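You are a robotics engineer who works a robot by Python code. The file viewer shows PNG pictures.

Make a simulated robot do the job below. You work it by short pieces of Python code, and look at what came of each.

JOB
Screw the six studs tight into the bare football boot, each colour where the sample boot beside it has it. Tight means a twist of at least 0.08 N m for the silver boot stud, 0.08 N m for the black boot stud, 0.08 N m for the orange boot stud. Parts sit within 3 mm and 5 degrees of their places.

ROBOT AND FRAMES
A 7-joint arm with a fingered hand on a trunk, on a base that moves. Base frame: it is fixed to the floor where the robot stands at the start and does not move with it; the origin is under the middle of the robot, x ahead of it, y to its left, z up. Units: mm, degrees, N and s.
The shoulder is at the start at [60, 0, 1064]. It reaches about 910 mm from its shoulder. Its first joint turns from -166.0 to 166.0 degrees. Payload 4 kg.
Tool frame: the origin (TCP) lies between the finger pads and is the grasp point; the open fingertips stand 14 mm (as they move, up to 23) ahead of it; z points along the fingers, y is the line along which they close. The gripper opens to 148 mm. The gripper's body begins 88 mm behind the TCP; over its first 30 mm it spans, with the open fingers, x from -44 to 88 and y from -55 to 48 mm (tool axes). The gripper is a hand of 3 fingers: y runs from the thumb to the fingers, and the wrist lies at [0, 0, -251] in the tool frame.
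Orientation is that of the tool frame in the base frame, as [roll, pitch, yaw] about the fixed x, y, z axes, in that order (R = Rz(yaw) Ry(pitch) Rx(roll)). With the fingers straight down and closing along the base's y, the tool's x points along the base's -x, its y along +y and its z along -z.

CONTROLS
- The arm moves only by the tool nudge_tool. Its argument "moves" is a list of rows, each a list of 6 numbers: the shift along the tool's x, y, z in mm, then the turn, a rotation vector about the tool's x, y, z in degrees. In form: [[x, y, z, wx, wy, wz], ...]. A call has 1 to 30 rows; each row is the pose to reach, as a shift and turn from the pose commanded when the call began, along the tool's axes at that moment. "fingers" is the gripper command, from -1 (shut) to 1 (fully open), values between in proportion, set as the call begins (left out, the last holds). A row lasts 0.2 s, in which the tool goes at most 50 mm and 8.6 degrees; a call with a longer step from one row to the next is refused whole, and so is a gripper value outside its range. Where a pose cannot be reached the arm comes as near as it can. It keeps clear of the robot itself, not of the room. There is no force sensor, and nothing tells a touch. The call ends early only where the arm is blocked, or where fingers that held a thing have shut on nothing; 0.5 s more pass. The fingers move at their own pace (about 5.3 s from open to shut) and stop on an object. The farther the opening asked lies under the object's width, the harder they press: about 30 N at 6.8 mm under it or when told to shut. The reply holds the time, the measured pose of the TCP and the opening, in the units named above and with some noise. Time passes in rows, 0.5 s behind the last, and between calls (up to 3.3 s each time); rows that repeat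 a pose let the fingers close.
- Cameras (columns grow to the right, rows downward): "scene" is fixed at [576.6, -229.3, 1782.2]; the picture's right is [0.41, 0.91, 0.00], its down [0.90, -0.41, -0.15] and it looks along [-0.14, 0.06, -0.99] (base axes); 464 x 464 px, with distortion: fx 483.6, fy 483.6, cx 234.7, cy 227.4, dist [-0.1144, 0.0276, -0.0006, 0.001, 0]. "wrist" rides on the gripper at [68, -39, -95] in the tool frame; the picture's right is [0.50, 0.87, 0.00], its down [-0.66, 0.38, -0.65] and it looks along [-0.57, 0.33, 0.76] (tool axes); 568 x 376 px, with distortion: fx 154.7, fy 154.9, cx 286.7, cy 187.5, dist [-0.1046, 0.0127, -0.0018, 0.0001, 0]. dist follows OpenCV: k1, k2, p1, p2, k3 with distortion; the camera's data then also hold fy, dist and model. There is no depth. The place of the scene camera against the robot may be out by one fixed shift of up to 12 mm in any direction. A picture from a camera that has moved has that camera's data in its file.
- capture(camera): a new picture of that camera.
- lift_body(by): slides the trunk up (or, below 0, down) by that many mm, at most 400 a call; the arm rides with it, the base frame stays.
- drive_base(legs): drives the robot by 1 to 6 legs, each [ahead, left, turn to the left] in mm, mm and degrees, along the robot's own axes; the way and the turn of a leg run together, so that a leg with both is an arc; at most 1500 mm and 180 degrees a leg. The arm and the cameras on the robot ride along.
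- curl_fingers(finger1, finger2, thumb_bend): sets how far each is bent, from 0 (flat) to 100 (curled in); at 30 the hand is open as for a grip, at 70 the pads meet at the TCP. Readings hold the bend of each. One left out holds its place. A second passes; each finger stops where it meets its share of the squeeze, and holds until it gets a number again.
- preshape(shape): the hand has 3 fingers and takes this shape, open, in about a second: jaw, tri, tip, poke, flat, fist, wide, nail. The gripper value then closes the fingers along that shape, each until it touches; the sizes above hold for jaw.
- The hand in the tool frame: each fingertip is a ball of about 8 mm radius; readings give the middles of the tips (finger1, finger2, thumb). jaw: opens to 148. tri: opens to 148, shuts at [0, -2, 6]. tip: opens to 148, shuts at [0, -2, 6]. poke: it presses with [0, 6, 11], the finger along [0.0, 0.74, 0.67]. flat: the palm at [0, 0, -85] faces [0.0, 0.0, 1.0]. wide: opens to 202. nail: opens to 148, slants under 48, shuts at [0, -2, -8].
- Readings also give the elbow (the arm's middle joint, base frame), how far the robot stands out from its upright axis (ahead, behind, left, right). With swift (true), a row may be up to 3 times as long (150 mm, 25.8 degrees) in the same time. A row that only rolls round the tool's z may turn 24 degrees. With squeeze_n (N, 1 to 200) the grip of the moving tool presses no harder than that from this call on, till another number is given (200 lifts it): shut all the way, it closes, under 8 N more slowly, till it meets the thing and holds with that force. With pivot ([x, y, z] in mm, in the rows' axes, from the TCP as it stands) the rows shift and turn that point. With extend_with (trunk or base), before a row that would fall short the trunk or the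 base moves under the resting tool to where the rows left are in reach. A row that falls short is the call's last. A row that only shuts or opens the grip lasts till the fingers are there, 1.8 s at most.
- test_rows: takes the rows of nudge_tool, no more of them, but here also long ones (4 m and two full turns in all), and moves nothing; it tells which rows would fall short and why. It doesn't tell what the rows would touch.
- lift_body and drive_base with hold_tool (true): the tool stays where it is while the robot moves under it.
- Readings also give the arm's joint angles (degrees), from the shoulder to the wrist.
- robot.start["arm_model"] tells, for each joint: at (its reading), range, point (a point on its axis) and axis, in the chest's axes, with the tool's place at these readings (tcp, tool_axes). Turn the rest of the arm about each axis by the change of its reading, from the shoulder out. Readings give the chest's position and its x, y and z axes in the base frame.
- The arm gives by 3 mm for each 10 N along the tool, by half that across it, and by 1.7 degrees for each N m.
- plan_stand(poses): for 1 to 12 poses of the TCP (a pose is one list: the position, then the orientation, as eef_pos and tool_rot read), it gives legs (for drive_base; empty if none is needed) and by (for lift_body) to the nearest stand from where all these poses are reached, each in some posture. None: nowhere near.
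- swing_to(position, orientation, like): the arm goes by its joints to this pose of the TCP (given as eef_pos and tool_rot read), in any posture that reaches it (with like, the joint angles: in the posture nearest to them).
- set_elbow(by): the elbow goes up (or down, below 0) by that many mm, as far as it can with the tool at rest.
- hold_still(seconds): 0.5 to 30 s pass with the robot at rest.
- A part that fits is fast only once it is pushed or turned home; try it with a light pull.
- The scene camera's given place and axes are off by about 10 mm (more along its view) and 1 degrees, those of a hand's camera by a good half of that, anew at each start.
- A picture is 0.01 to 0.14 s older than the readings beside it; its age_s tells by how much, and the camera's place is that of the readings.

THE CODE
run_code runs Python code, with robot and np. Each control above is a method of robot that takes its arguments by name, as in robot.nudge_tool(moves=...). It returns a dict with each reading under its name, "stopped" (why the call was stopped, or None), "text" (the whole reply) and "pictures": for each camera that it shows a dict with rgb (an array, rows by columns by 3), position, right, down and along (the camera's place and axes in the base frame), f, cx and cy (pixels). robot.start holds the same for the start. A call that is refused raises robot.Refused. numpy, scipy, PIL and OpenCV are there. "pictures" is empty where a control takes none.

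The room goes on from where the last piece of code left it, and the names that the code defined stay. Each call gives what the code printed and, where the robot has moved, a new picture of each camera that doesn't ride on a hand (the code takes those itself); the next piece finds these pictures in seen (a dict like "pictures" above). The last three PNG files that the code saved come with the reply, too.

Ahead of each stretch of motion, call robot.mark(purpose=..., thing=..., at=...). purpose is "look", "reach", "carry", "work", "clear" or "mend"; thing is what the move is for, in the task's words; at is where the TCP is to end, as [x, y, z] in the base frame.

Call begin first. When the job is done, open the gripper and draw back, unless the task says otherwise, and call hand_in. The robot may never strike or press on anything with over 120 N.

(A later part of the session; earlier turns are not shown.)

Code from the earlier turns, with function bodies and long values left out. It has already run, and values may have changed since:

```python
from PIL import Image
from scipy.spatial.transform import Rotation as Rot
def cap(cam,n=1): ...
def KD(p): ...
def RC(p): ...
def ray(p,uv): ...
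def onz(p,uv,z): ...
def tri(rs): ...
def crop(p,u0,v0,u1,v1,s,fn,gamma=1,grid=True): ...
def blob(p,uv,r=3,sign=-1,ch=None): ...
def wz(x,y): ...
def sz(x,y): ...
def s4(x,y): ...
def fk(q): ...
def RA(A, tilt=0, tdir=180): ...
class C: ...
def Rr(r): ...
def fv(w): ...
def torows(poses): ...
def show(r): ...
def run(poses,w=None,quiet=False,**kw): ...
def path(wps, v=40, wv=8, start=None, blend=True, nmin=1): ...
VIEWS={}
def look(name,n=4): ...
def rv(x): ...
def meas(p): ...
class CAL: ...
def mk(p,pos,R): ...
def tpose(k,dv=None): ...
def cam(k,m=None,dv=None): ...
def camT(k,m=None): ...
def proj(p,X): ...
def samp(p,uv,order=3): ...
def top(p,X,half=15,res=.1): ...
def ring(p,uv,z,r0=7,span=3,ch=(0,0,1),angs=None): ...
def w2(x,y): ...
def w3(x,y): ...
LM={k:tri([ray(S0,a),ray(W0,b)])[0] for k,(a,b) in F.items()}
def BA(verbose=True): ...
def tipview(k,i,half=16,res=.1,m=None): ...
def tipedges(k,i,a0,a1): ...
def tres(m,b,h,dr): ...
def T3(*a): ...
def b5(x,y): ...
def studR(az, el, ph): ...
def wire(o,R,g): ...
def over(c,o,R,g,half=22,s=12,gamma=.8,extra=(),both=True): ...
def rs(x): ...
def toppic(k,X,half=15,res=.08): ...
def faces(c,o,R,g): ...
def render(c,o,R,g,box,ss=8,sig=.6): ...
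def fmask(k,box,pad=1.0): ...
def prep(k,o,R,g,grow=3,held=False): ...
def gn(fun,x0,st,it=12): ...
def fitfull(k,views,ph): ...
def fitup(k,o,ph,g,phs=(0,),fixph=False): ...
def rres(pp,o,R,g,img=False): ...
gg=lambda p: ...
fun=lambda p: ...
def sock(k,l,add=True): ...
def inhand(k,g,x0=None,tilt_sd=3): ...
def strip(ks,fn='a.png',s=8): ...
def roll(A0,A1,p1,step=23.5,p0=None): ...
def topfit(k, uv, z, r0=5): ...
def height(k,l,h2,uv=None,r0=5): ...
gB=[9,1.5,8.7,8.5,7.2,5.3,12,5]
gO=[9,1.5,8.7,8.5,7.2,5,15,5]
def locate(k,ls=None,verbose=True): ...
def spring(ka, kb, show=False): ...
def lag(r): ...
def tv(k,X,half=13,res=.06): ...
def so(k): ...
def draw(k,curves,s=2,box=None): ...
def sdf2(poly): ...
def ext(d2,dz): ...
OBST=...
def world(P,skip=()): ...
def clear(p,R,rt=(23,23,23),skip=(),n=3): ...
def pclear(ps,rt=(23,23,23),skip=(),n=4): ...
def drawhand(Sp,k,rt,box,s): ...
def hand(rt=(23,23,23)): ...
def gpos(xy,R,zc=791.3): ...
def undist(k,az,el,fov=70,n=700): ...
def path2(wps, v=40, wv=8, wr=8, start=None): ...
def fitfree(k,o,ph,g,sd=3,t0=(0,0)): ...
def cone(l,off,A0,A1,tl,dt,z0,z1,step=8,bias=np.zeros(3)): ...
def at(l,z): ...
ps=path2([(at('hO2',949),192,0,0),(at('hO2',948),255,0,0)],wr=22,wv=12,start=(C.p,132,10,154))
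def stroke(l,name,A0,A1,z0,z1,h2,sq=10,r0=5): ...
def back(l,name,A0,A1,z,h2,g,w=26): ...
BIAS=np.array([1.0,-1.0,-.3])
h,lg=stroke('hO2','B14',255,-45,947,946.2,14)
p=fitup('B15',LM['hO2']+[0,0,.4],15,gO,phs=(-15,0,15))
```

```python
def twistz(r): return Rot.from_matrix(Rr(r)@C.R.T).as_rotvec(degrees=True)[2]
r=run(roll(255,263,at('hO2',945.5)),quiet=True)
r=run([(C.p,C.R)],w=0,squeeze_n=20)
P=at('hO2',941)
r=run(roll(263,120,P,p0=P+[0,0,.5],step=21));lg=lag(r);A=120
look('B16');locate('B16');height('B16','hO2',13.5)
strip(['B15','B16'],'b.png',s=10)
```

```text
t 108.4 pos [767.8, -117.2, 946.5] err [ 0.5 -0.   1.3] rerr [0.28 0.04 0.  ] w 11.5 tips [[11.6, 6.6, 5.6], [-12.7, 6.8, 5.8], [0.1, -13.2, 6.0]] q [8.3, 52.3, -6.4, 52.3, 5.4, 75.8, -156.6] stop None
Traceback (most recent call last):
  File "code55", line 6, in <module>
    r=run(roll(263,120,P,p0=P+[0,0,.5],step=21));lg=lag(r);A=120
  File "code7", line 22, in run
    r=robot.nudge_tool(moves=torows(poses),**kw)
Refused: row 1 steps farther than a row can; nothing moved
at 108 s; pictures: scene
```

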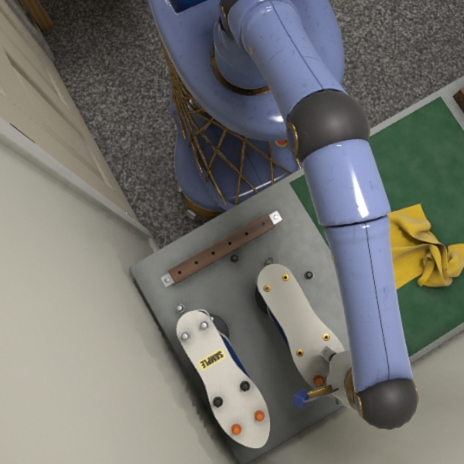

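```python
r=run([(P,RA(257))]+roll(257,120,P,p0=P,step=21));lg=lag(r);A=120
look('B16');locate('B16');height('B16','hO2',13.5)
strip(['B15','B16'],'b.png',s=10)
```

```text
t 110.4 pos [767.2, -115.2, 945.0] err [-0.1  2.   4.3] rerr [0.2 0.1 0.2] w 12.4 tips [[12.8, 6.1, 5.2], [-12.6, 8.7, 5.2], [0.2, -12.8, 5.1]] q [-2.5, 55.2, -31.7, 52.7, 26.3, 78.1, -22.9] stop None
  lag [-4.5 -4.6  0.9] mean -2.7 r [14.2 15.3 12.8]
B16 used ['hS1', 'hB2'] tool [ 766.12 -115.63  945.51] corr [-1.    0.26  0.33] vs cmd [-1.22  1.55  4.81] res 0.4
B16 top px [287.8  184.05] r 5.41 top over sole 14.96 side miss 0.88
at 110 s; pictures: scene, b.png
```

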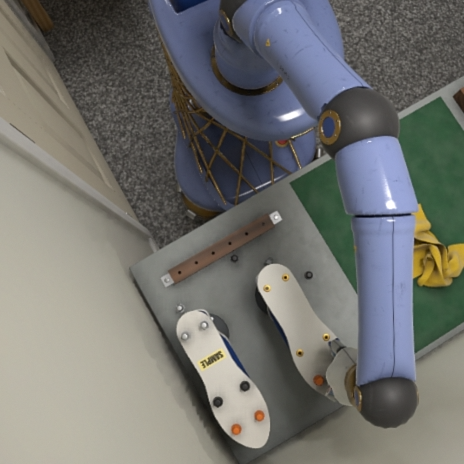

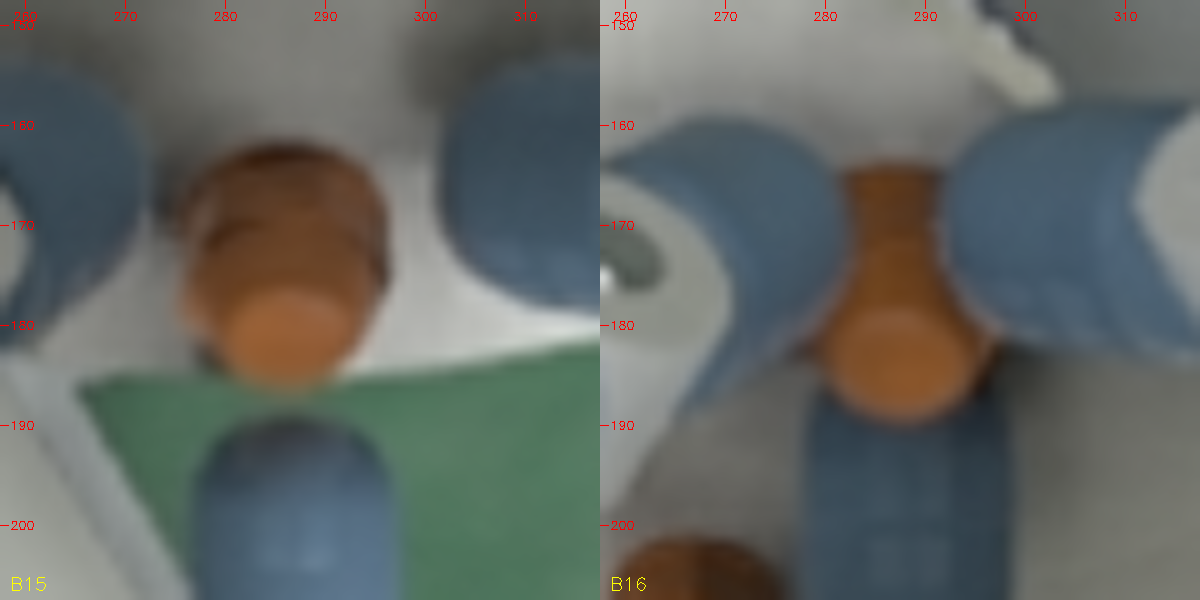

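```python
for k in range(4):
    dA=45 if lg>-15 else 30
    r=run(roll(A,A-dA,C.p,step=16));A-=dA;lg=lag(r)
    if lg<-22 or A<=-50: break
look('B17');locate('B17');height('B17','hO2',13.5)
strip(['B16','B17'],'b.png',s=10);print(A)
```

```text
t 111.5 pos [767.3, -115.2, 945.0] err [-0.   2.   4.3] rerr [ 0.14 -0.28  0.5 ] w 12.8 tips [[13.4, 5.7, 4.8], [-11.2, 9.2, 4.5], [0.2, -12.8, 5.1]] q [-5.7, 56.7, -39.8, 53.2, 33.3, 79.1, 18.7] stop None
  lag [-7.  -9.4  0.9] mean -5.2 r [14.6 14.5 12.8]
t 112.6 pos [768.6, -115.4, 944.6] err [1.3 1.8 3.9] rerr [-0.2 -0.2  0.5] w 12.1 tips [[12.3, 1.1, 5.0], [-6.8, 12.1, 4.5], [0.2, -12.8, 5.1]] q [-8.5, 59.1, -48.0, 53.0, 40.2, 81.1, 61.1] stop None
  lag [-24.9 -30.7   0.9] mean -18.2 r [12.3 13.9 12.8]
t 113.5 pos [770.1, -118.0, 944.7] err [ 2.8 -0.8  4. ] rerr [ 0.16 -0.32  0.2 ] w 12.0 tips [[9.1, -1.6, 3.0], [-6.4, 12.8, 3.8], [0.2, -12.8, 5.1]] q [-8.9, 60.5, -51.3, 52.0, 43.5, 82.5, 90.4] stop None
  lag [-40.  -33.4   0.9] mean -24.2 r [ 9.2 14.3 12.8]
B17 used [] tool [ 770.21 -118.06  944.53] corr [0. 0. 0.] vs cmd [ 2.87 -0.88  3.83] res 0
B17 top px [285.19 187.18] r 5.02 top over sole 13.69 side miss 0.72
0
at 113 s; pictures: scene, b.png
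```

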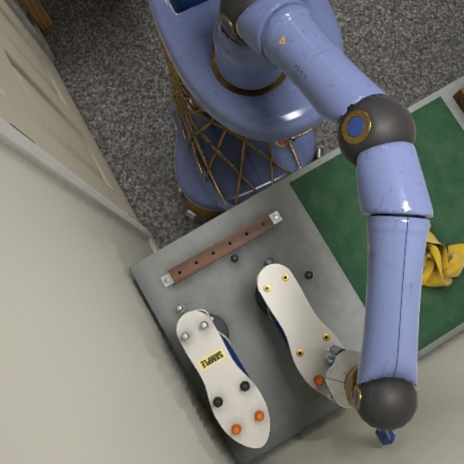

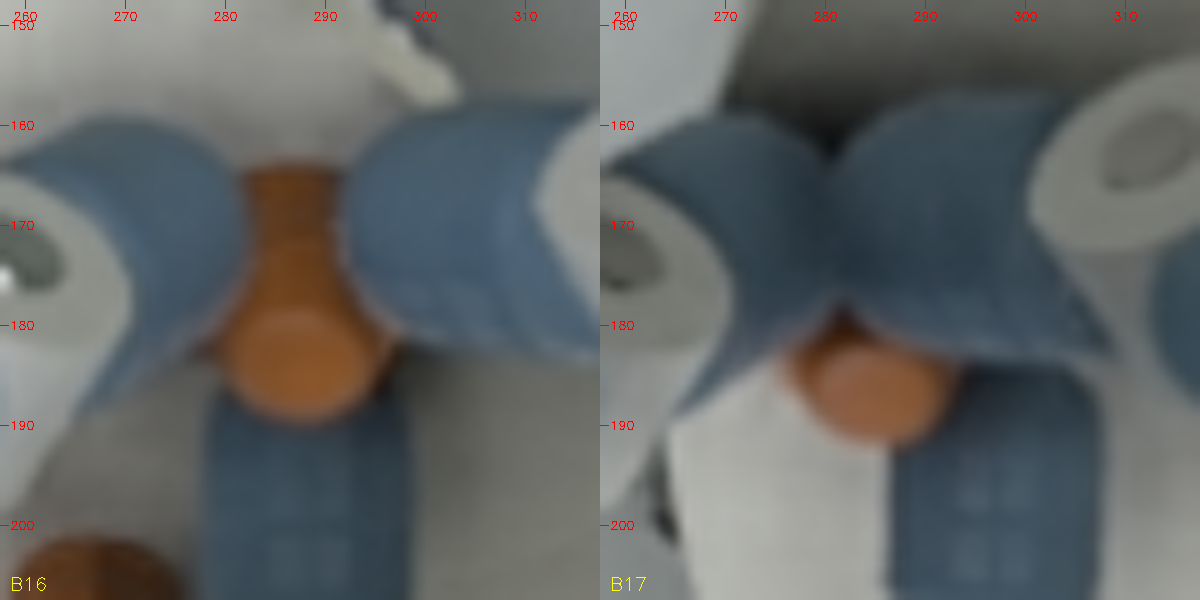

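```python
def yawof(k): return Rot.from_matrix(meas(VIEWS[k])[1]@VIEWS[k]['cR'].T).as_rotvec(degrees=True)[2]
def release(l,a,b,h2,g,w=28):
    robot.mark(purpose='clear',thing={'O':'orange','B':'black','S':'silver'}[l[1]]+' boot stud',at=np.r_[LM[l][:2],966].round().tolist())
    P=C.p.copy();P[2]=max(946.5,VIEWS[a]['r']['eef_pos'][2]+1)
    r=run([(P,C.R)]*4+path([(P+[0,0,18],C.R)],v=10,start=(P,C.R)),w=w)
    look(b,6);locate(b);h=height(b,l,h2-1.5,r0=g[5]);p=fitup(b,LM[l],0,g,phs=(0,20,40))
    print('yaw under load',round(yawof(a),2),'free',round(yawof(b),2))
    OBST[l]=(*LM[l][:2],930,930+h2)
    Image.fromarray(over(cam(b),np.r_[p[:2],LM[l][2]],studR(0,90,p[2]),g,24,12)).save('a.png')
release('hO2','B17','B18',14.4,gO)
print([round(yawof(k),2) for k in['A13','A14','A16','A17','A18','A19','A20']])
for tl,td,A in[(7,110,165),(8,110,170),(8,120,172),(9,120,175),(10,120,178),(6,110,160)]:
    R=RA(A,tl,td);print(tl,td,A,clear(gpos([603,-75.4],R,792),R,(22,)*3,skip=('b2','table')))
```

```text
t 115.7 pos [767.5, -117.3, 964.7] err [ 0.2 -0.1  0.2] rerr [ 0.19  0.12 -0.3 ] w 29.7 tips [[19.9, 10.0, 4.3], [-19.0, 10.7, 6.1], [0.1, -21.4, 5.0]] q [-8.4, 59.4, -51.5, 50.1, 42.7, 85.3, 91.5] stop None
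B18 used ['hB1'] tool [ 766.93 -116.48  964.93] corr [-0.54  0.66  0.26] vs cmd [-0.41  0.7   0.43] res 0.8
B18 top px [285.74 168.21] r 4.79 top over sole 13.35 side miss 0.35
   [ 766.74 -116.14   20.85] 7.03
   [ 766.7  -116.15   20.92] 7.05
   [ 766.81 -116.18   21.1 ] 7.06
B18 fit [ 766.74 -116.14   20.85] 7.03 [0.07 0.05 1.21] tool [ 766.93 -116.48  964.93]
yaw under load 0.17 free -0.23
[np.float64(0.09), np.float64(0.18), np.float64(0.03), np.float64(0.09), np.float64(0.47), np.float64(-0.03), np.float64(-0.04)]
7 110 165 [(6.5, 'boot'), (11.7, 'bootdisc'), (32.3, 'lie')]
8 110 170 [(3.0, 'boot'), (10.3, 'bootdisc'), (32.7, 'lie')]
8 120 172 [(1.2, 'boot'), (9.6, 'bootdisc'), (31.9, 'lie')]
9 120 175 [(-0.4, 'boot'), (8.9, 'bootdisc'), (32.4, 'lie')]
10 120 178 [(-1.9, 'boot'), (8.2, 'bootdisc'), (33.1, 'lie')]
6 110 160 [(10.1, 'boot'), (13.2, 'bootdisc'), (32.4, 'lie')]
at 116 s; pictures: scene, a.png
```

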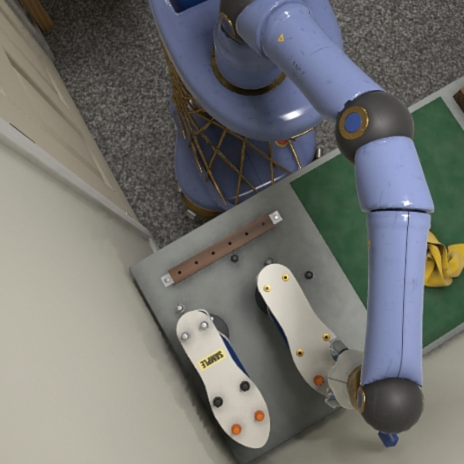

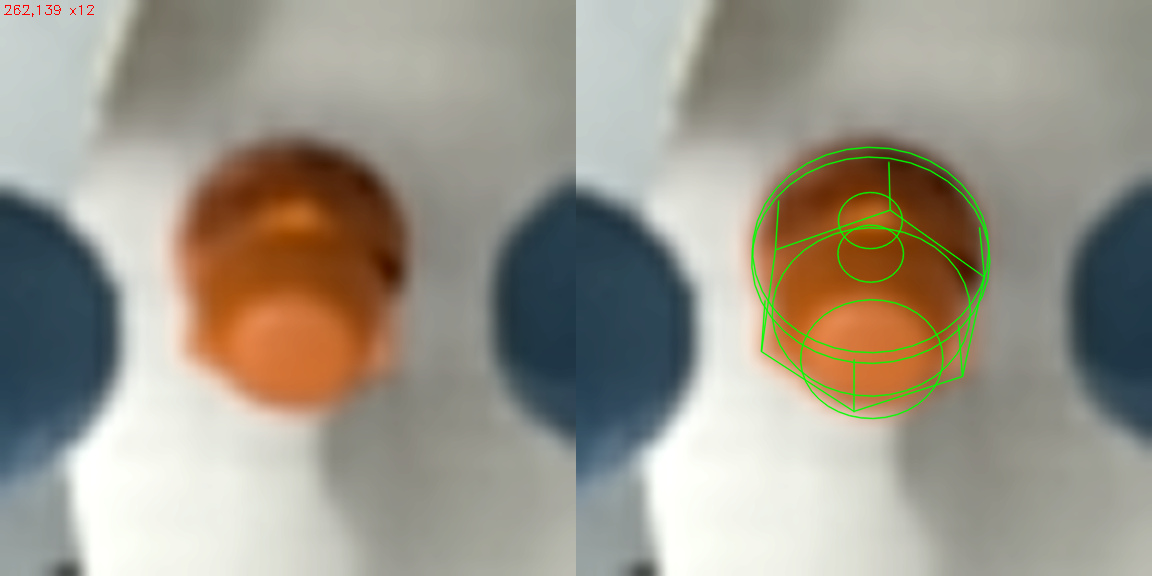

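```python
Rg=RA(164,7,112);Pg=gpos([603,-75.4],Rg,792);pre=Pg-Rg[:,2]*26+[1.2,-.5,0]
ps=path2([([690,-70,982],60,2,112),([598,-45,950],164,7,112),(pre,164,7,112)],wr=20,wv=20,v=36,start=(C.p,0,0,0))
print(len(ps),pclear(ps,(22,)*3,skip=('table',)),robot.test_rows(moves=torows(ps))['text'])
robot.mark(purpose='reach',thing='black boot stud',at=Pg.round().tolist())
r=run(ps,w=28,swift=True)
look('C1');p=fitup('C1',[603,-75.4,784.4],1,gB)
crop(VIEWS['C1'],0,0,568,376,2,'w.png')
Image.fromarray(over(cam('C1'),np.r_[p[:2],784.4],studR(0,90,p[2]),gB,24,12)).save('a.png')
```

```text
13 [(-12.6, 'back', 0), (7.3, 'hO2', 0), (9.5, 'boot', 12), (14.0, 'hO1', 0)] every row is in reach
fingertips at the last pose, as now bent (base frame): [[596.0, -52.0, 816.0], [623.0, -79.0, 820.0], [586.0, -88.0, 820.0]]
t 118.8 pos [601.9, -73.2, 822.3] err [-0.8 -0.9 -1.5] rerr [ 0.16  0.11 -0.35] w 29.7 tips [[19.9, 10.0, 4.3], [-19.0, 10.7, 6.1], [0.1, -21.4, 5.0]] q [-11.9, 35.8, -22.1, 113.2, 13.2, 30.5, -61.0] stop None
C1 fit [ 6.0317e+02 -7.4920e+01 -2.7000e-01] 2.23 [0.09 0.06 1.33] tool [602.33 -72.98 821.91]
at 119 s; pictures: scene, w.png, a.png
```

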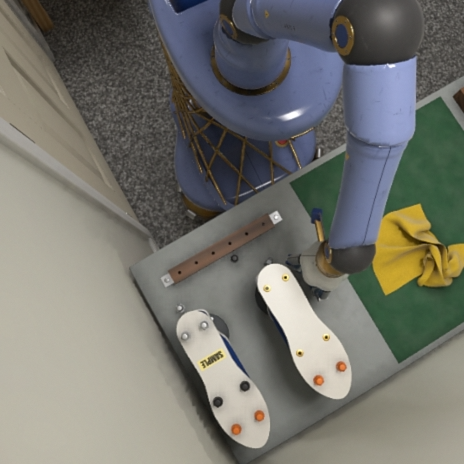

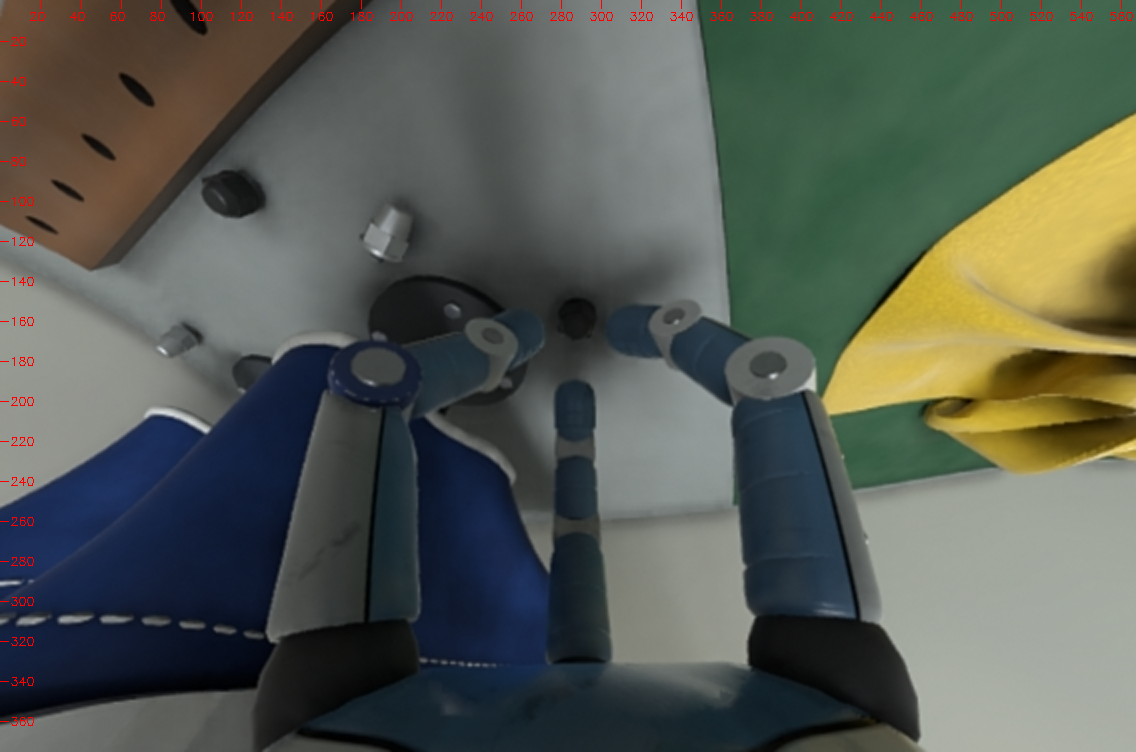

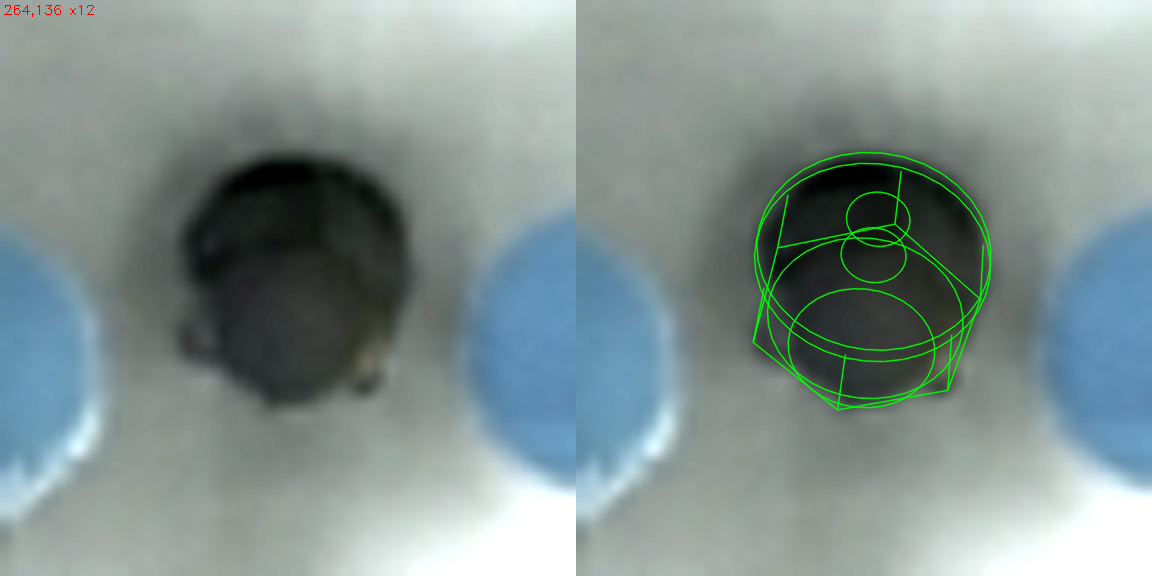

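```python
GC=np.array([-.6,.4,6])
def gpos(xy,R,zc=791.3): return np.r_[xy,zc]-R@GC
t,R=tpose('C1');d=gpos(p[:2],R,791.8)-t;print(d)
ps=path([(C.p+d,C.R)],v=14);print(pclear(ps,(22,)*3,skip=('table',)))
r=run(ps)
look('C2');p=fitup('C2',np.r_[p[:2],784.4],0,gB)
t,R=tpose('C2');d=gpos(p[:2],R,791.8)-t;print(d)
assert np.abs(d).max()<2.2
r=run([(C.p+d*.7,C.R)]*3,w=0,squeeze_n=7)
look('C3');p3=fitup('C3',np.r_[p[:2],784.4],-8,gB,phs=(-8,8))
Image.fromarray(np.vstack([over(cam('C2'),np.r_[p[:2],784.4],studR(0,90,p[2]),gB,20,14),over(cam('C3'),np.r_[p3[:2],784.4],studR(0,90,p3[2]),gB,20,14)])).save('a.png')
```

```text
[ -0.12465198  -1.12944153 -24.19651667]
[(3.1, 'b2', 1), (8.6, 'boot', 1), (13.7, 'bootdisc', 1), (33.9, 'lie', 1)]
t 119.6 pos [601.3, -73.8, 799.6] err [-1.3 -0.4  0. ] rerr [ 0.01 -0.03 -0.15] w 29.7 tips [[19.9, 10.0, 4.3], [-19.0, 10.7, 6.1], [0.1, -21.4, 5.0]] q [-10.4, 38.9, -20.3, 113.1, 14.2, 27.3, -61.7] stop None
C2 fit [603.64 -75.2   -1.31] 3.22 [0.14 0.1  2.61] tool [601.77 -73.56 799.87]
[ 0.90463076 -0.81741211 -2.16582078]
t 120.6 pos [603.2, -73.2, 798.2] err [-0.   0.8  0.2] rerr [ 0.01 -0.17 -0.13] w 14.3 tips [[13.7, 8.0, 5.9], [-12.9, 7.7, 7.6], [-0.4, -16.3, 6.0]] q [-10.2, 39.1, -20.2, 112.9, 14.3, 27.3, -61.7] stop None
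   [604.07 -73.83   2.51] 2.12
   [604.06 -73.82   0.91] 2.12
C3 fit [604.07 -73.83   2.51] 2.12 [0.14 0.14 4.27] tool [603.44 -73.91 798.7 ]
at 121 s; pictures: scene, a.png
```

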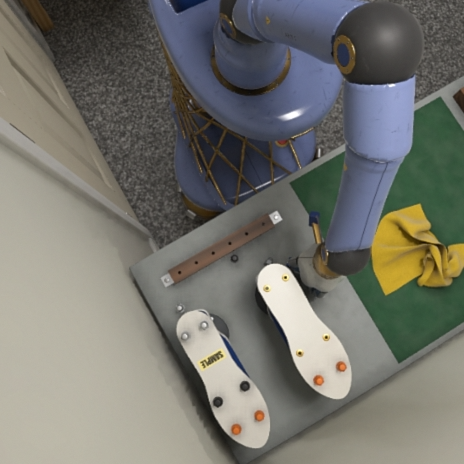

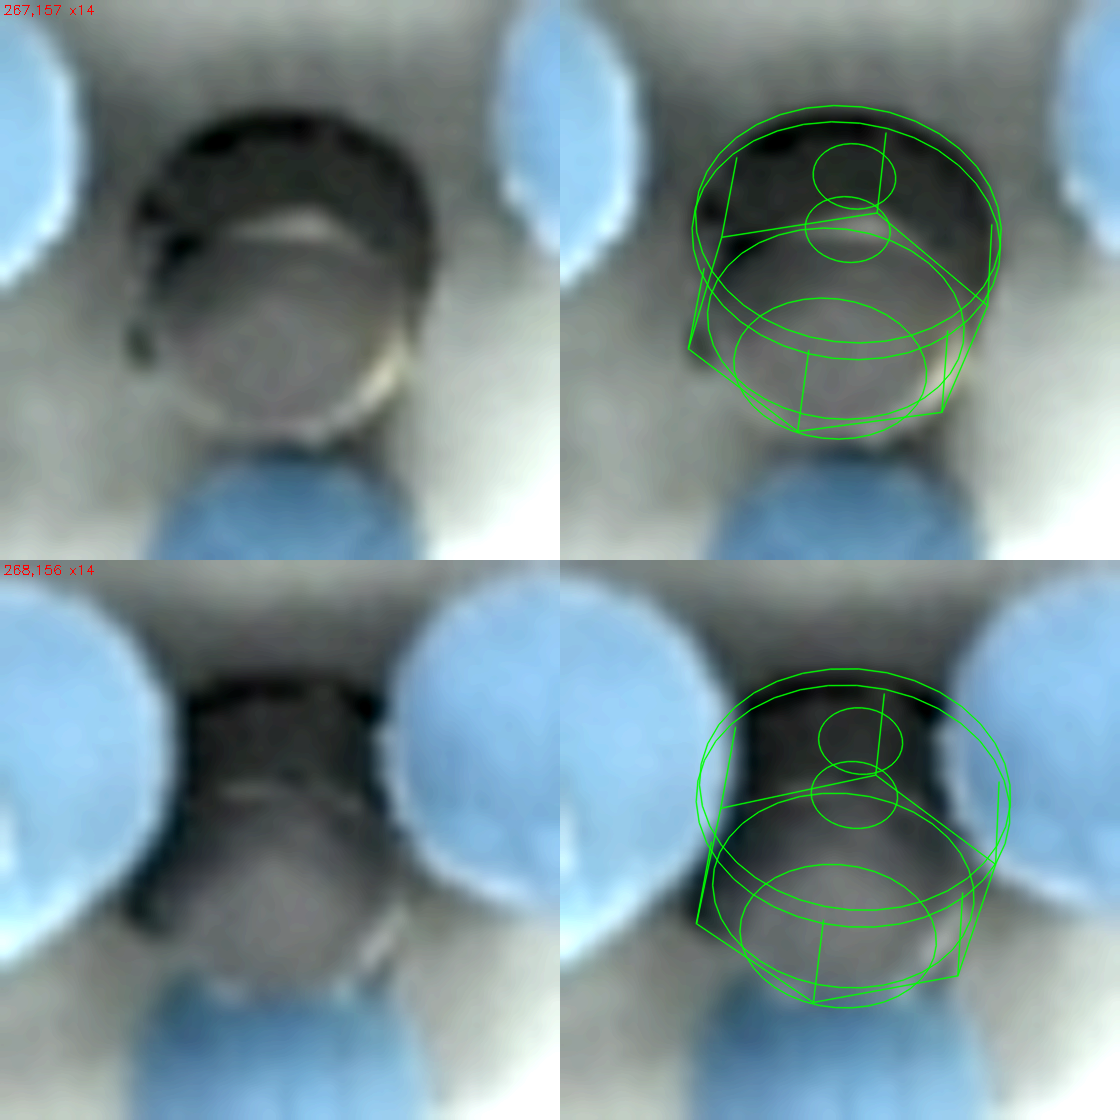

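```python
t,R=tpose('C3');off=R.T@(np.array([604.1,-74.2,779.7+.5])-t);print('shank end in tool',off)
dt=112-164;Ri=RA(262,7,262+dt);Ph=LM['hB2']+[0,0,27]-Ri@off+BIAS
robot.mark(purpose='carry',thing='black boot stud',at=(Ph-[0,0,28]).round().tolist())
P0=C.p+[0,1,10]
ps=[(C.p+[0,0,1],C.R),(P0,C.R)]+path2([([600,-50,955],166,7,114),([630,-70,990],195,7,195+dt),(Ph+[-12,6,8],252,7,252+dt),(Ph,262,7,262+dt)],start=(P0,164,7,112),wr=8.4)
print(len(ps),pclear(ps,(15,)*3,skip=('table','b2')),robot.test_rows(moves=torows(ps))['text'])
r=run(ps,w=0,squeeze_n=10);OBST.pop('b2')
look('C4');t,R=locate('C4');sock('C4','hB2',False);print('to go',LM['hB2']-(t+R@off))
o=t+R@off+[0,0,4.7];o2_,R2_=fitfree('C4',o,95,gB);print(o-[0,0,4.7],o2_-R2_[:,2]*4.7)
Image.fromarray(np.vstack([over(cam('C4'),o,studR(0,90,95),gB,20,14),over(cam('C4'),o2_,R2_,gB,20,14)])).save('a.png')
```

```text
shank end in tool [ 1.41909713  1.09745578 18.4286451 ]
19 [(8.1, 'boot', 0), (16.1, 'bootdisc', 0), (33.4, 'hO2', 18), (35.2, 'lie', 0)] every row is in reach
fingertips at the last pose, as now bent (base frame): [[697.0, -124.0, 967.0], [713.0, -103.0, 969.0], [724.0, -128.0, 970.0]]
t 124.9 pos [709.3, -118.8, 974.8] err [-2.2 -0.4  0.1] rerr [-0.25 -0.02 -0.07] w 15.5 tips [[12.8, 7.3, 4.9], [-12.7, 7.7, 5.7], [0.0, -14.3, 4.6]] q [10.8, 34.8, -5.7, 78.9, 9.1, 61.8, -161.3] stop None
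C4 used ['hS1', 'hS2', 'hB1', 'hB2'] tool [ 710.36 -118.07  974.74] corr [0.01 0.35 0.17] vs cmd [-1.17  0.38  0.07] res 0.4
hB2 pred [290.46 152.33] bore [290.47 152.34] 2.81 0.09 ring [290.32 152.51] 6.33 0.13
to go [  0.18425437   0.69627764 -26.77192936]
C4 [ 7.1133e+02 -1.1778e+02  9.6091e+02 -9.0000e-01 -4.4000e+00  9.8510e+01] 3.45
[ 710.56586824 -117.45510923  956.23500237] [ 711.69442805 -117.85689152  956.21971637]
at 125 s; pictures: scene, a.png
```

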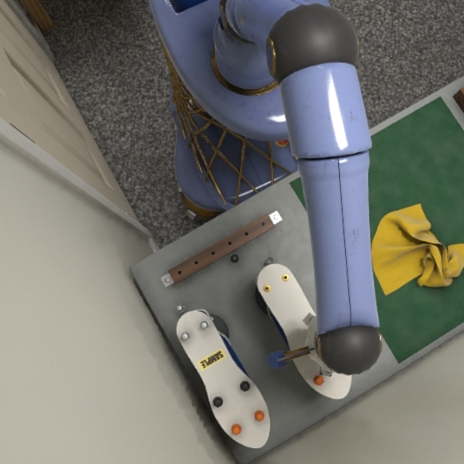

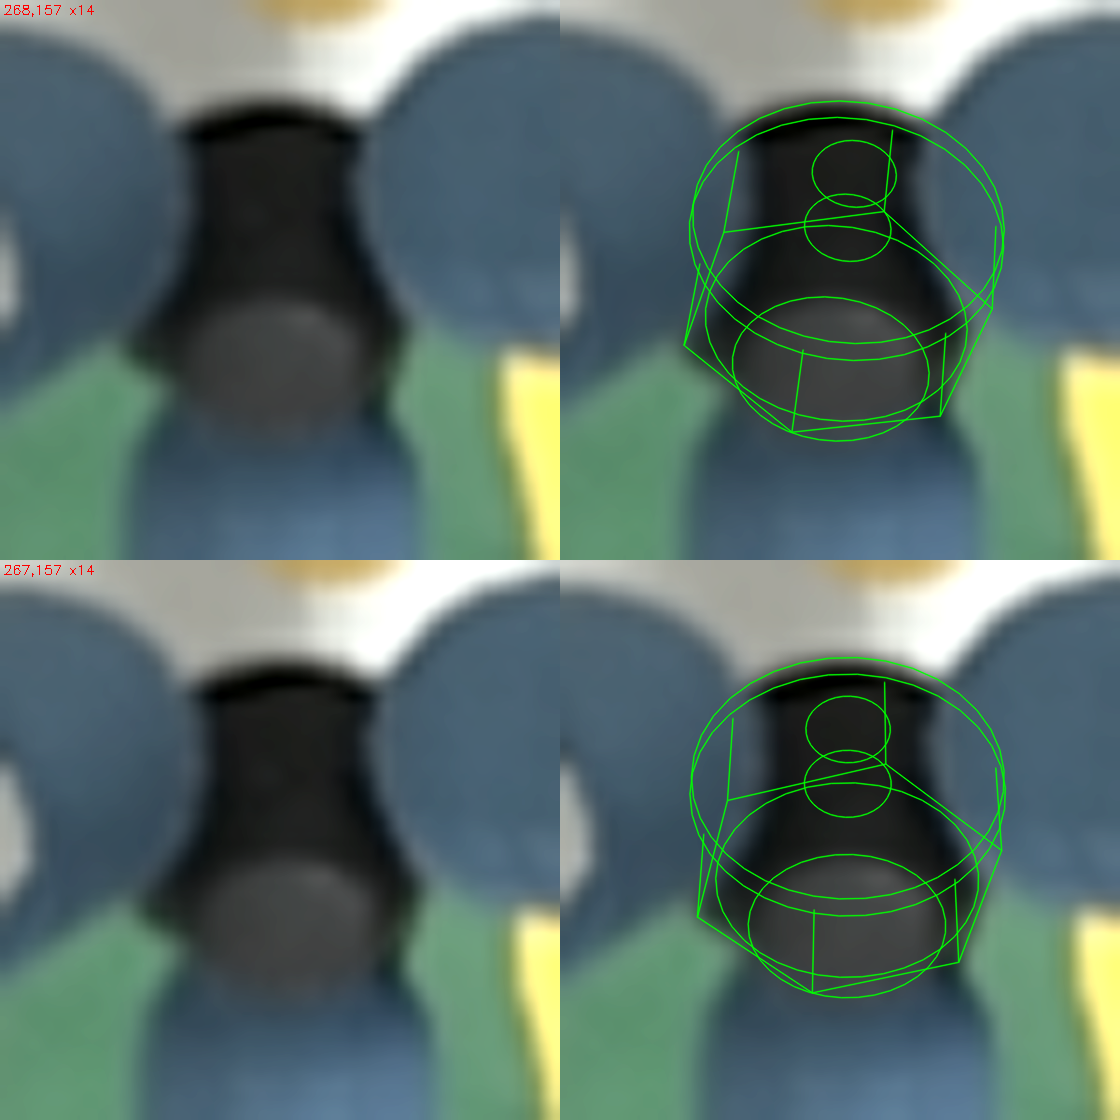

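```python
t,R=tpose('C4');off=R.T@(np.array([711.6,-117.7,956.2])-t);print(off,R.T@R2_[:,2]);FREE=['hS1','hS2','hB1']
b=C.p-t;Rn=RA(262)
r=run(path([(LM['hB2']+[0,0,1.8]-Rn@off+b,Rn)],v=14))
look('C5');t,R=locate('C5');d=LM['hB2']-(t+R@off);print('to go',d)
assert np.hypot(*d[:2])<2
r=run([(C.p+d*[.7,.7,1]+[0,0,.3],C.R),(C.p+d*[.7,.7,1]+[0,0,-2.4],C.R)])
look('C6');t,R=locate('C6');print('to go',LM['hB2']-(t+R@off));height('C6','hB2',14.5,r0=5.3)
strip(['C5','C6'],'b.png',s=11)
```

```text
[ 0.98440575  0.13571881 18.5579918 ] [-0.0747311   0.02244336 -0.99695113]
t 125.7 pos [711.0, -117.5, 950.4] err [-1.6 -1.1  0.7] rerr [-0.16  0.12 -0.  ] w 15.5 tips [[12.8, 7.3, 4.9], [-12.7, 7.7, 5.7], [0.0, -14.3, 4.6]] q [7.7, 40.4, -7.3, 73.5, 4.9, 66.4, -157.3] stop None
C5 used ['hS1', 'hS2', 'hB1'] tool [ 711.85 -116.83  950.1 ] corr [ 0.23  0.33 -0.18] vs cmd [-0.78 -0.39  0.36] res 0.7
to go [-0.36144891  0.81600935 -2.08662896]
t 126.4 pos [711.0, -116.5, 946.6] err [-1.4 -0.6  1.3] rerr [-0.22  0.04  0.  ] w 15.4 tips [[12.8, 7.3, 4.9], [-12.7, 7.7, 5.7], [0.0, -14.3, 4.6]] q [7.6, 40.4, -7.2, 74.2, 4.9, 65.7, -157.2] stop None
C6 used ['hS1', 'hS2', 'hB1'] tool [ 711.39 -115.75  945.92] corr [-0.    0.27  0.01] vs cmd [-1.    0.13  0.66] res 0.9
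to go [ 0.08843948 -0.2610335   2.10006704]
C6 top px [287.23 182.5 ] r 4.93 top over sole 15.99 side miss 0.12
at 126 s; pictures: scene, b.png
```

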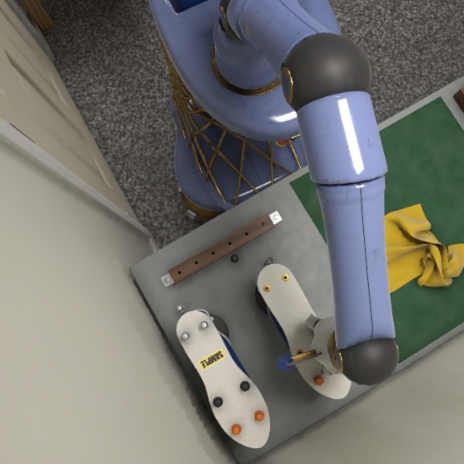

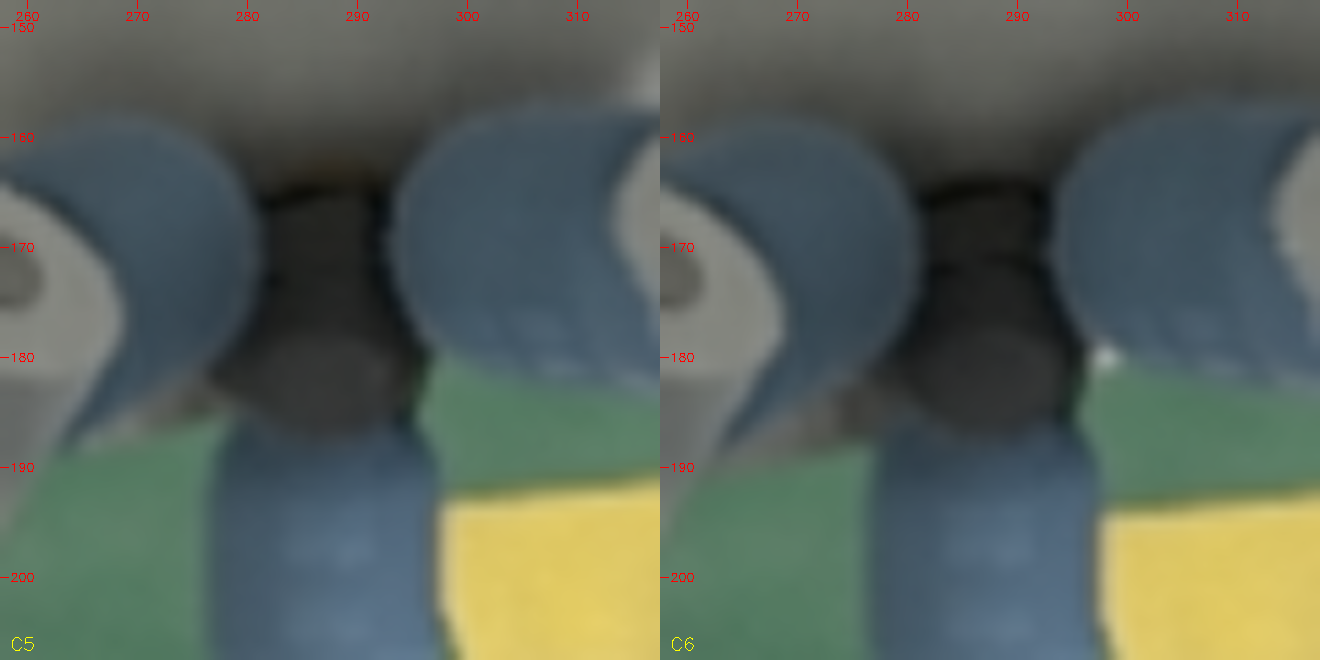

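```python
BIAS=np.array([1.0,-.3,-.3])
robot.mark(purpose='work',thing='black boot stud',at=[711,-117,945])
r=run(roll(262,-45,at('hB2',945.2)));lag(r)
look('C7');t,R=locate('C7');height('C7','hB2',13,r0=5.3)
strip(['C6','C7'],'b.png',s=11)
```

```text
t 129.7 pos [711.6, -116.2, 945.1] err [-0.2  0.9  0.2] rerr [ 0.14  0.24 -0.2 ] w 16.0 tips [[12.8, 7.3, 4.9], [-12.7, 7.7, 5.7], [0.0, -14.3, 4.6]] q [-22.0, 58.4, -67.6, 74.1, 53.1, 80.5, 122.7] stop None
  lag [-0.3 -1.2  0. ] mean -0.5 r [14.7 14.9 14.3]
C7 used ['hB1'] tool [ 710.77 -115.71  945.44] corr [-0.17  0.63  0.06] vs cmd [-0.98  1.34  0.54] res 0.3
C7 top px [287.25 183.52] r 4.91 top over sole 16.24 side miss 0.37
at 130 s; pictures: scene, b.png
```

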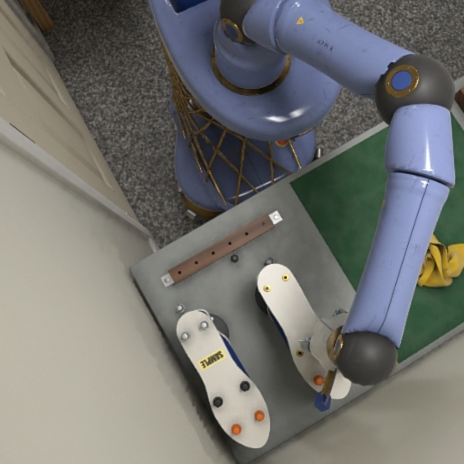

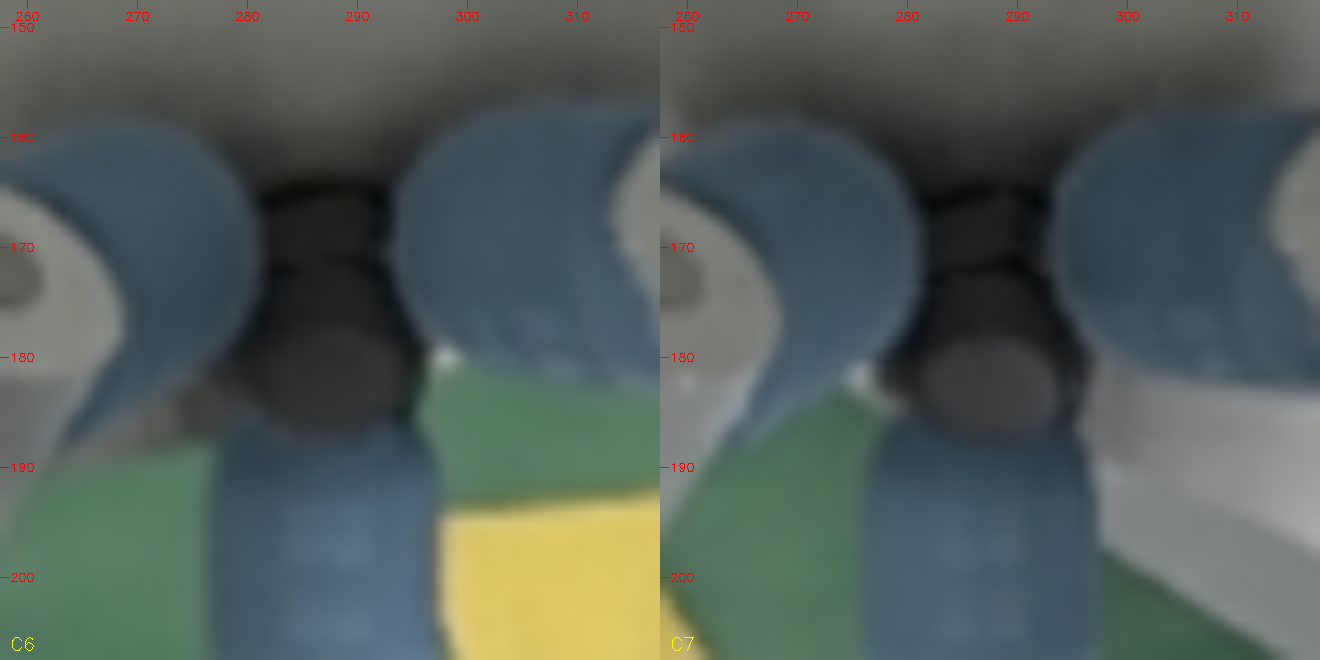

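```python
r=run([(C.p+[0,0,3.2],C.R)]);look('C8');t,R=locate('C8');height('C8','hB2',13,r0=5.3)
strip(['C7','C8'],'b.png',s=11)
```

```text
t 130.4 pos [712.0, -116.0, 945.6] err [ 0.2  1.1 -2.5] rerr [0.17 0.15 0.2 ] w 15.5 tips [[12.5, 8.2, 4.9], [-11.7, 6.6, 6.3], [0.0, -14.3, 4.6]] q [-21.9, 58.3, -67.5, 73.8, 52.9, 80.7, 122.7] stop None
C8 used ['hB1'] tool [ 710.89 -115.75  946.09] corr [-0.16  0.1   0.07] vs cmd [-0.86  1.31 -2.01] res 0.1
C8 top px [288.45 183.24] r 5.52 top over sole 16.46 side miss 0.45
at 130 s; pictures: scene, b.png
```

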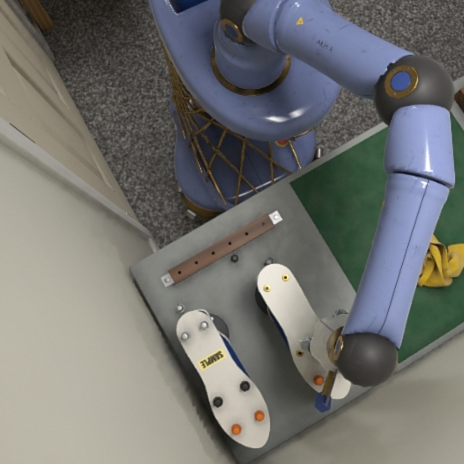

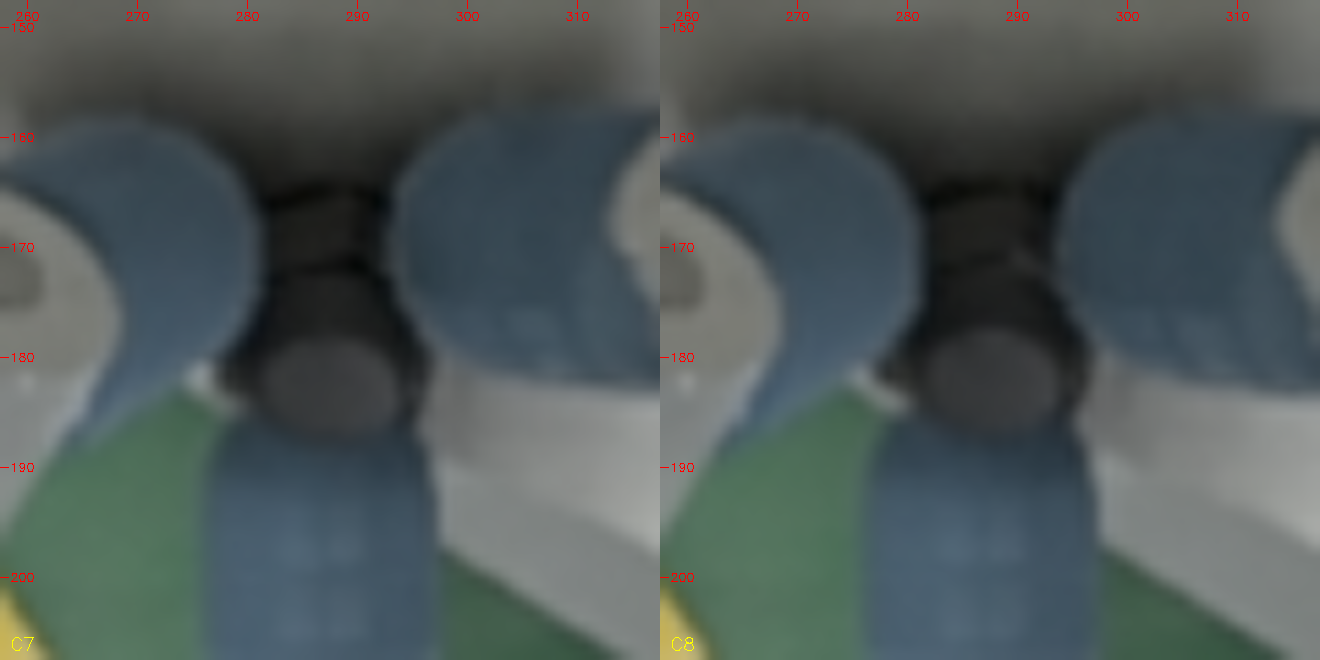

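```python
print(C.r["joints allow a turn about the tool's z of"],C.r['elbow'])
def back(l,name,A0,A1,z,h2,g,w=26):
    P=at(l,z)
    if np.linalg.norm(P-C.p)>1.2: run([(P,C.R)]*3,w=w,quiet=True)
    else: run([(C.p,C.R)],w=w,quiet=True)
    r=run(roll(A0,A1,P,p0=P));look(name);locate(name);h=height(name,l,h2,r0=g[5]);return h
back('hB2','C9',-45,267,946.8,13.5,gB)
print(C.r["joints allow a turn about the tool's z of"],C.r['elbow'])
h,lg=stroke('hB2','C10',267,-83,946.8,945.8,12.5,r0=5.2)
print(C.r["joints allow a turn about the tool's z of"],C.r['elbow'])
strip(['C9','C10'],'b.png',s=11)
```

```text
[50.0, -350.0] [453.7, 77.1, 1230.8]
t 134.8 pos [712.0, -117.3, 947.3] err [ 0.2 -0.2  0.8] rerr [-0.05 -0.08  0.4 ] w 26.8 tips [[17.8, 9.5, 5.9], [-18.8, 9.9, 6.0], [-0.1, -20.3, 5.1]] q [7.9, 40.4, -7.0, 74.0, 5.0, 65.9, -162.6] stop None
C9 used ['hS1', 'hS2', 'hB1'] tool [ 711.22 -116.28  946.77] corr [ 0.07 -0.2  -0.09] vs cmd [-0.53  0.78  0.27] res 0.7
C9 top px [287.56 182.24] r 5.14 top over sole 15.81 side miss 0.18
[360.0, -40.0] [409.7, -37.5, 1293.3]
t 139.7 pos [711.5, -116.9, 944.8] err [-0.3  0.2 -0.7] rerr [-0.04 -0.09 -0.3 ] w 15.4 tips [[12.4, 6.8, 5.2], [-11.0, 6.8, 5.5], [0.3, -15.7, 5.4]] q [-23.6, 61.6, -73.3, 74.4, 58.1, 83.3, 158.7] stop None
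  lag [-1.3 -1.7  1.1] mean -0.6 r [14.1 12.9 15.7]
C10 used ['hS1', 'hS2', 'hB1'] tool [ 710.75 -116.16  945.46] corr [-0.22  0.47  0.7 ] vs cmd [-1.    0.89 -0.04] res 0.7
C10 top px [287.17 181.71] r 4.84 top over sole 14.0 side miss 0.28
[20.0, -360.0] [458.0, 90.5, 1214.8]
at 140 s; pictures: scene, b.png
```

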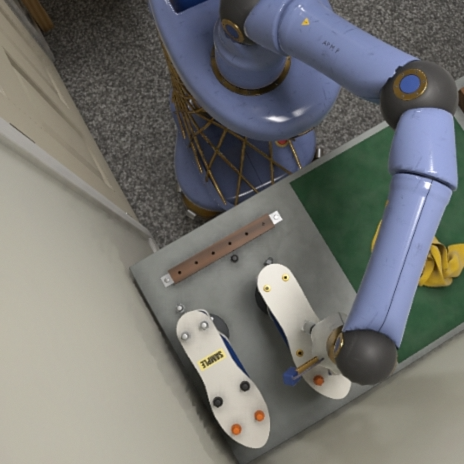

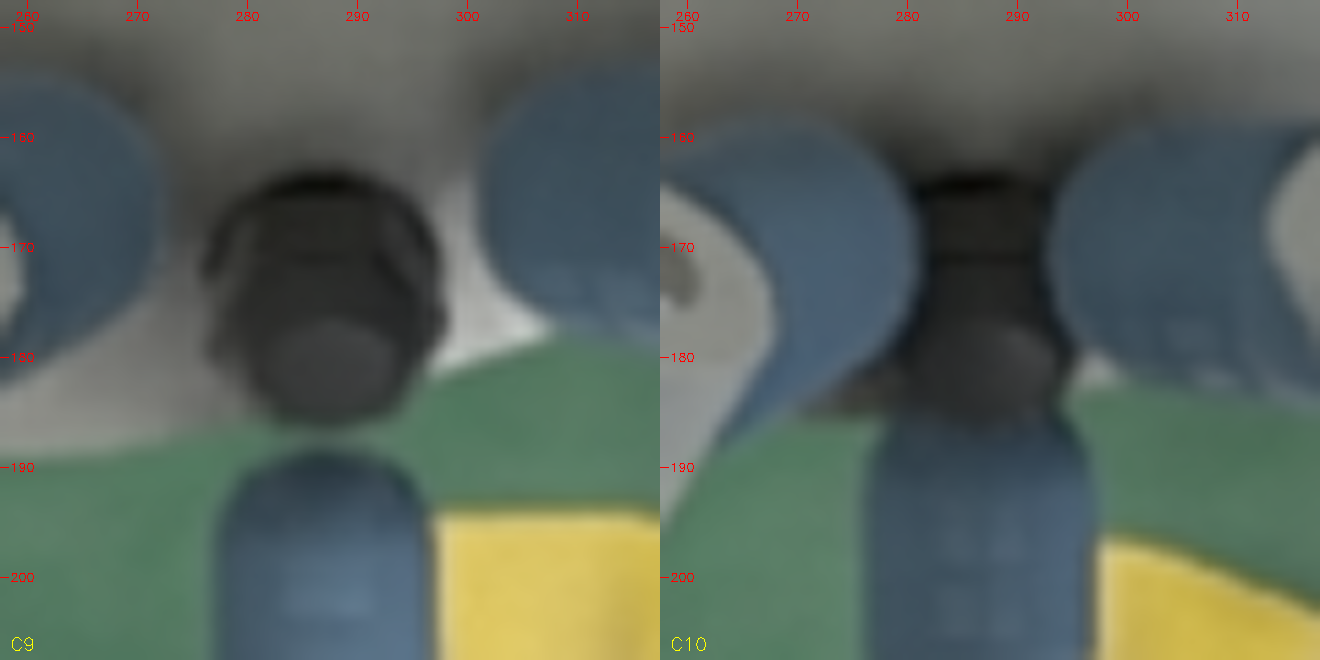

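```python
back('hB2','C11',-83,272,946.3,12.5,gB)
h,lg=stroke('hB2','C12',272,-80,945.8,945.3,11.5,r0=5.2)
back('hB2','C13',-80,274,946.2,11.5,gB)
p=fitup('C13',LM['hB2']+[0,0,.4],37,gB,phs=(-15,0,15))
strip(['C11','C12','C13'],'b.png')
```

```text
t 144.6 pos [710.7, -116.6, 946.9] err [-1.1  0.5  0.9] rerr [-0.04  0.14  0.3 ] w 26.8 tips [[17.9, 11.1, 5.8], [-17.5, 10.9, 5.7], [0.1, -21.4, 5.6]] q [8.1, 40.6, -6.6, 73.9, 4.6, 66.0, -167.4] stop None
C11 used ['hS1', 'hS2', 'hB1'] tool [ 710.96 -116.53  946.33] corr [-0.2   0.4   0.07] vs cmd [-0.79  0.53  0.33] res 0.2
C11 top px [287.03 181.68] r 4.93 top over sole 14.37 side miss 0.04
t 150.2 pos [711.8, -117.2, 946.4] err [ 0.  -0.1  1.4] rerr [-0.09  0.03  0.1 ] w 14.9 tips [[12.3, 7.2, 5.6], [-13.3, 6.5, 6.2], [0.1, -14.9, 5.3]] q [-23.5, 61.6, -73.0, 74.3, 57.8, 83.1, 155.5] stop None
  lag [0.3 4.  0.4] mean 1.6 r [14.3 14.8 14.9]
C12 used ['hS1', 'hS2', 'hB1'] tool [ 711.06 -116.27  945.56] corr [-0.38  0.52 -0.17] vs cmd [-0.69  0.79  0.56] res 0.6
C12 top px [286.98 182.61] r 5.91 top over sole 14.94 side miss 0.19
t 155.5 pos [712.3, -117.8, 947.1] err [ 0.5 -0.7  1.2] rerr [-0.14  0.18 -0.2 ] w 25.5 tips [[18.4, 10.3, 5.4], [-17.5, 10.3, 6.2], [-0.1, -21.2, 6.4]] q [8.1, 40.5, -6.7, 74.0, 4.6, 65.8, -168.9] stop None
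C13 used ['hS1', 'hS2', 'hB1'] tool [ 711.24 -116.86  946.68] corr [-0.75  0.77 -0.44] vs cmd [-0.51  0.2   0.78] res 0.9
C13 top px [286.74 181.01] r 5.0 top over sole 13.44 side miss 0.43
   [ 711.19 -116.35   -7.84] 8.5
   [ 711.19 -116.46   51.55] 8.54
   [ 711.2  -116.46   51.24] 8.59
C13 fit [ 711.19 -116.35   -7.84] 8.5 [0.05 0.11 1.45] tool [ 711.24 -116.86  946.68]
at 156 s; pictures: scene, b.png
```

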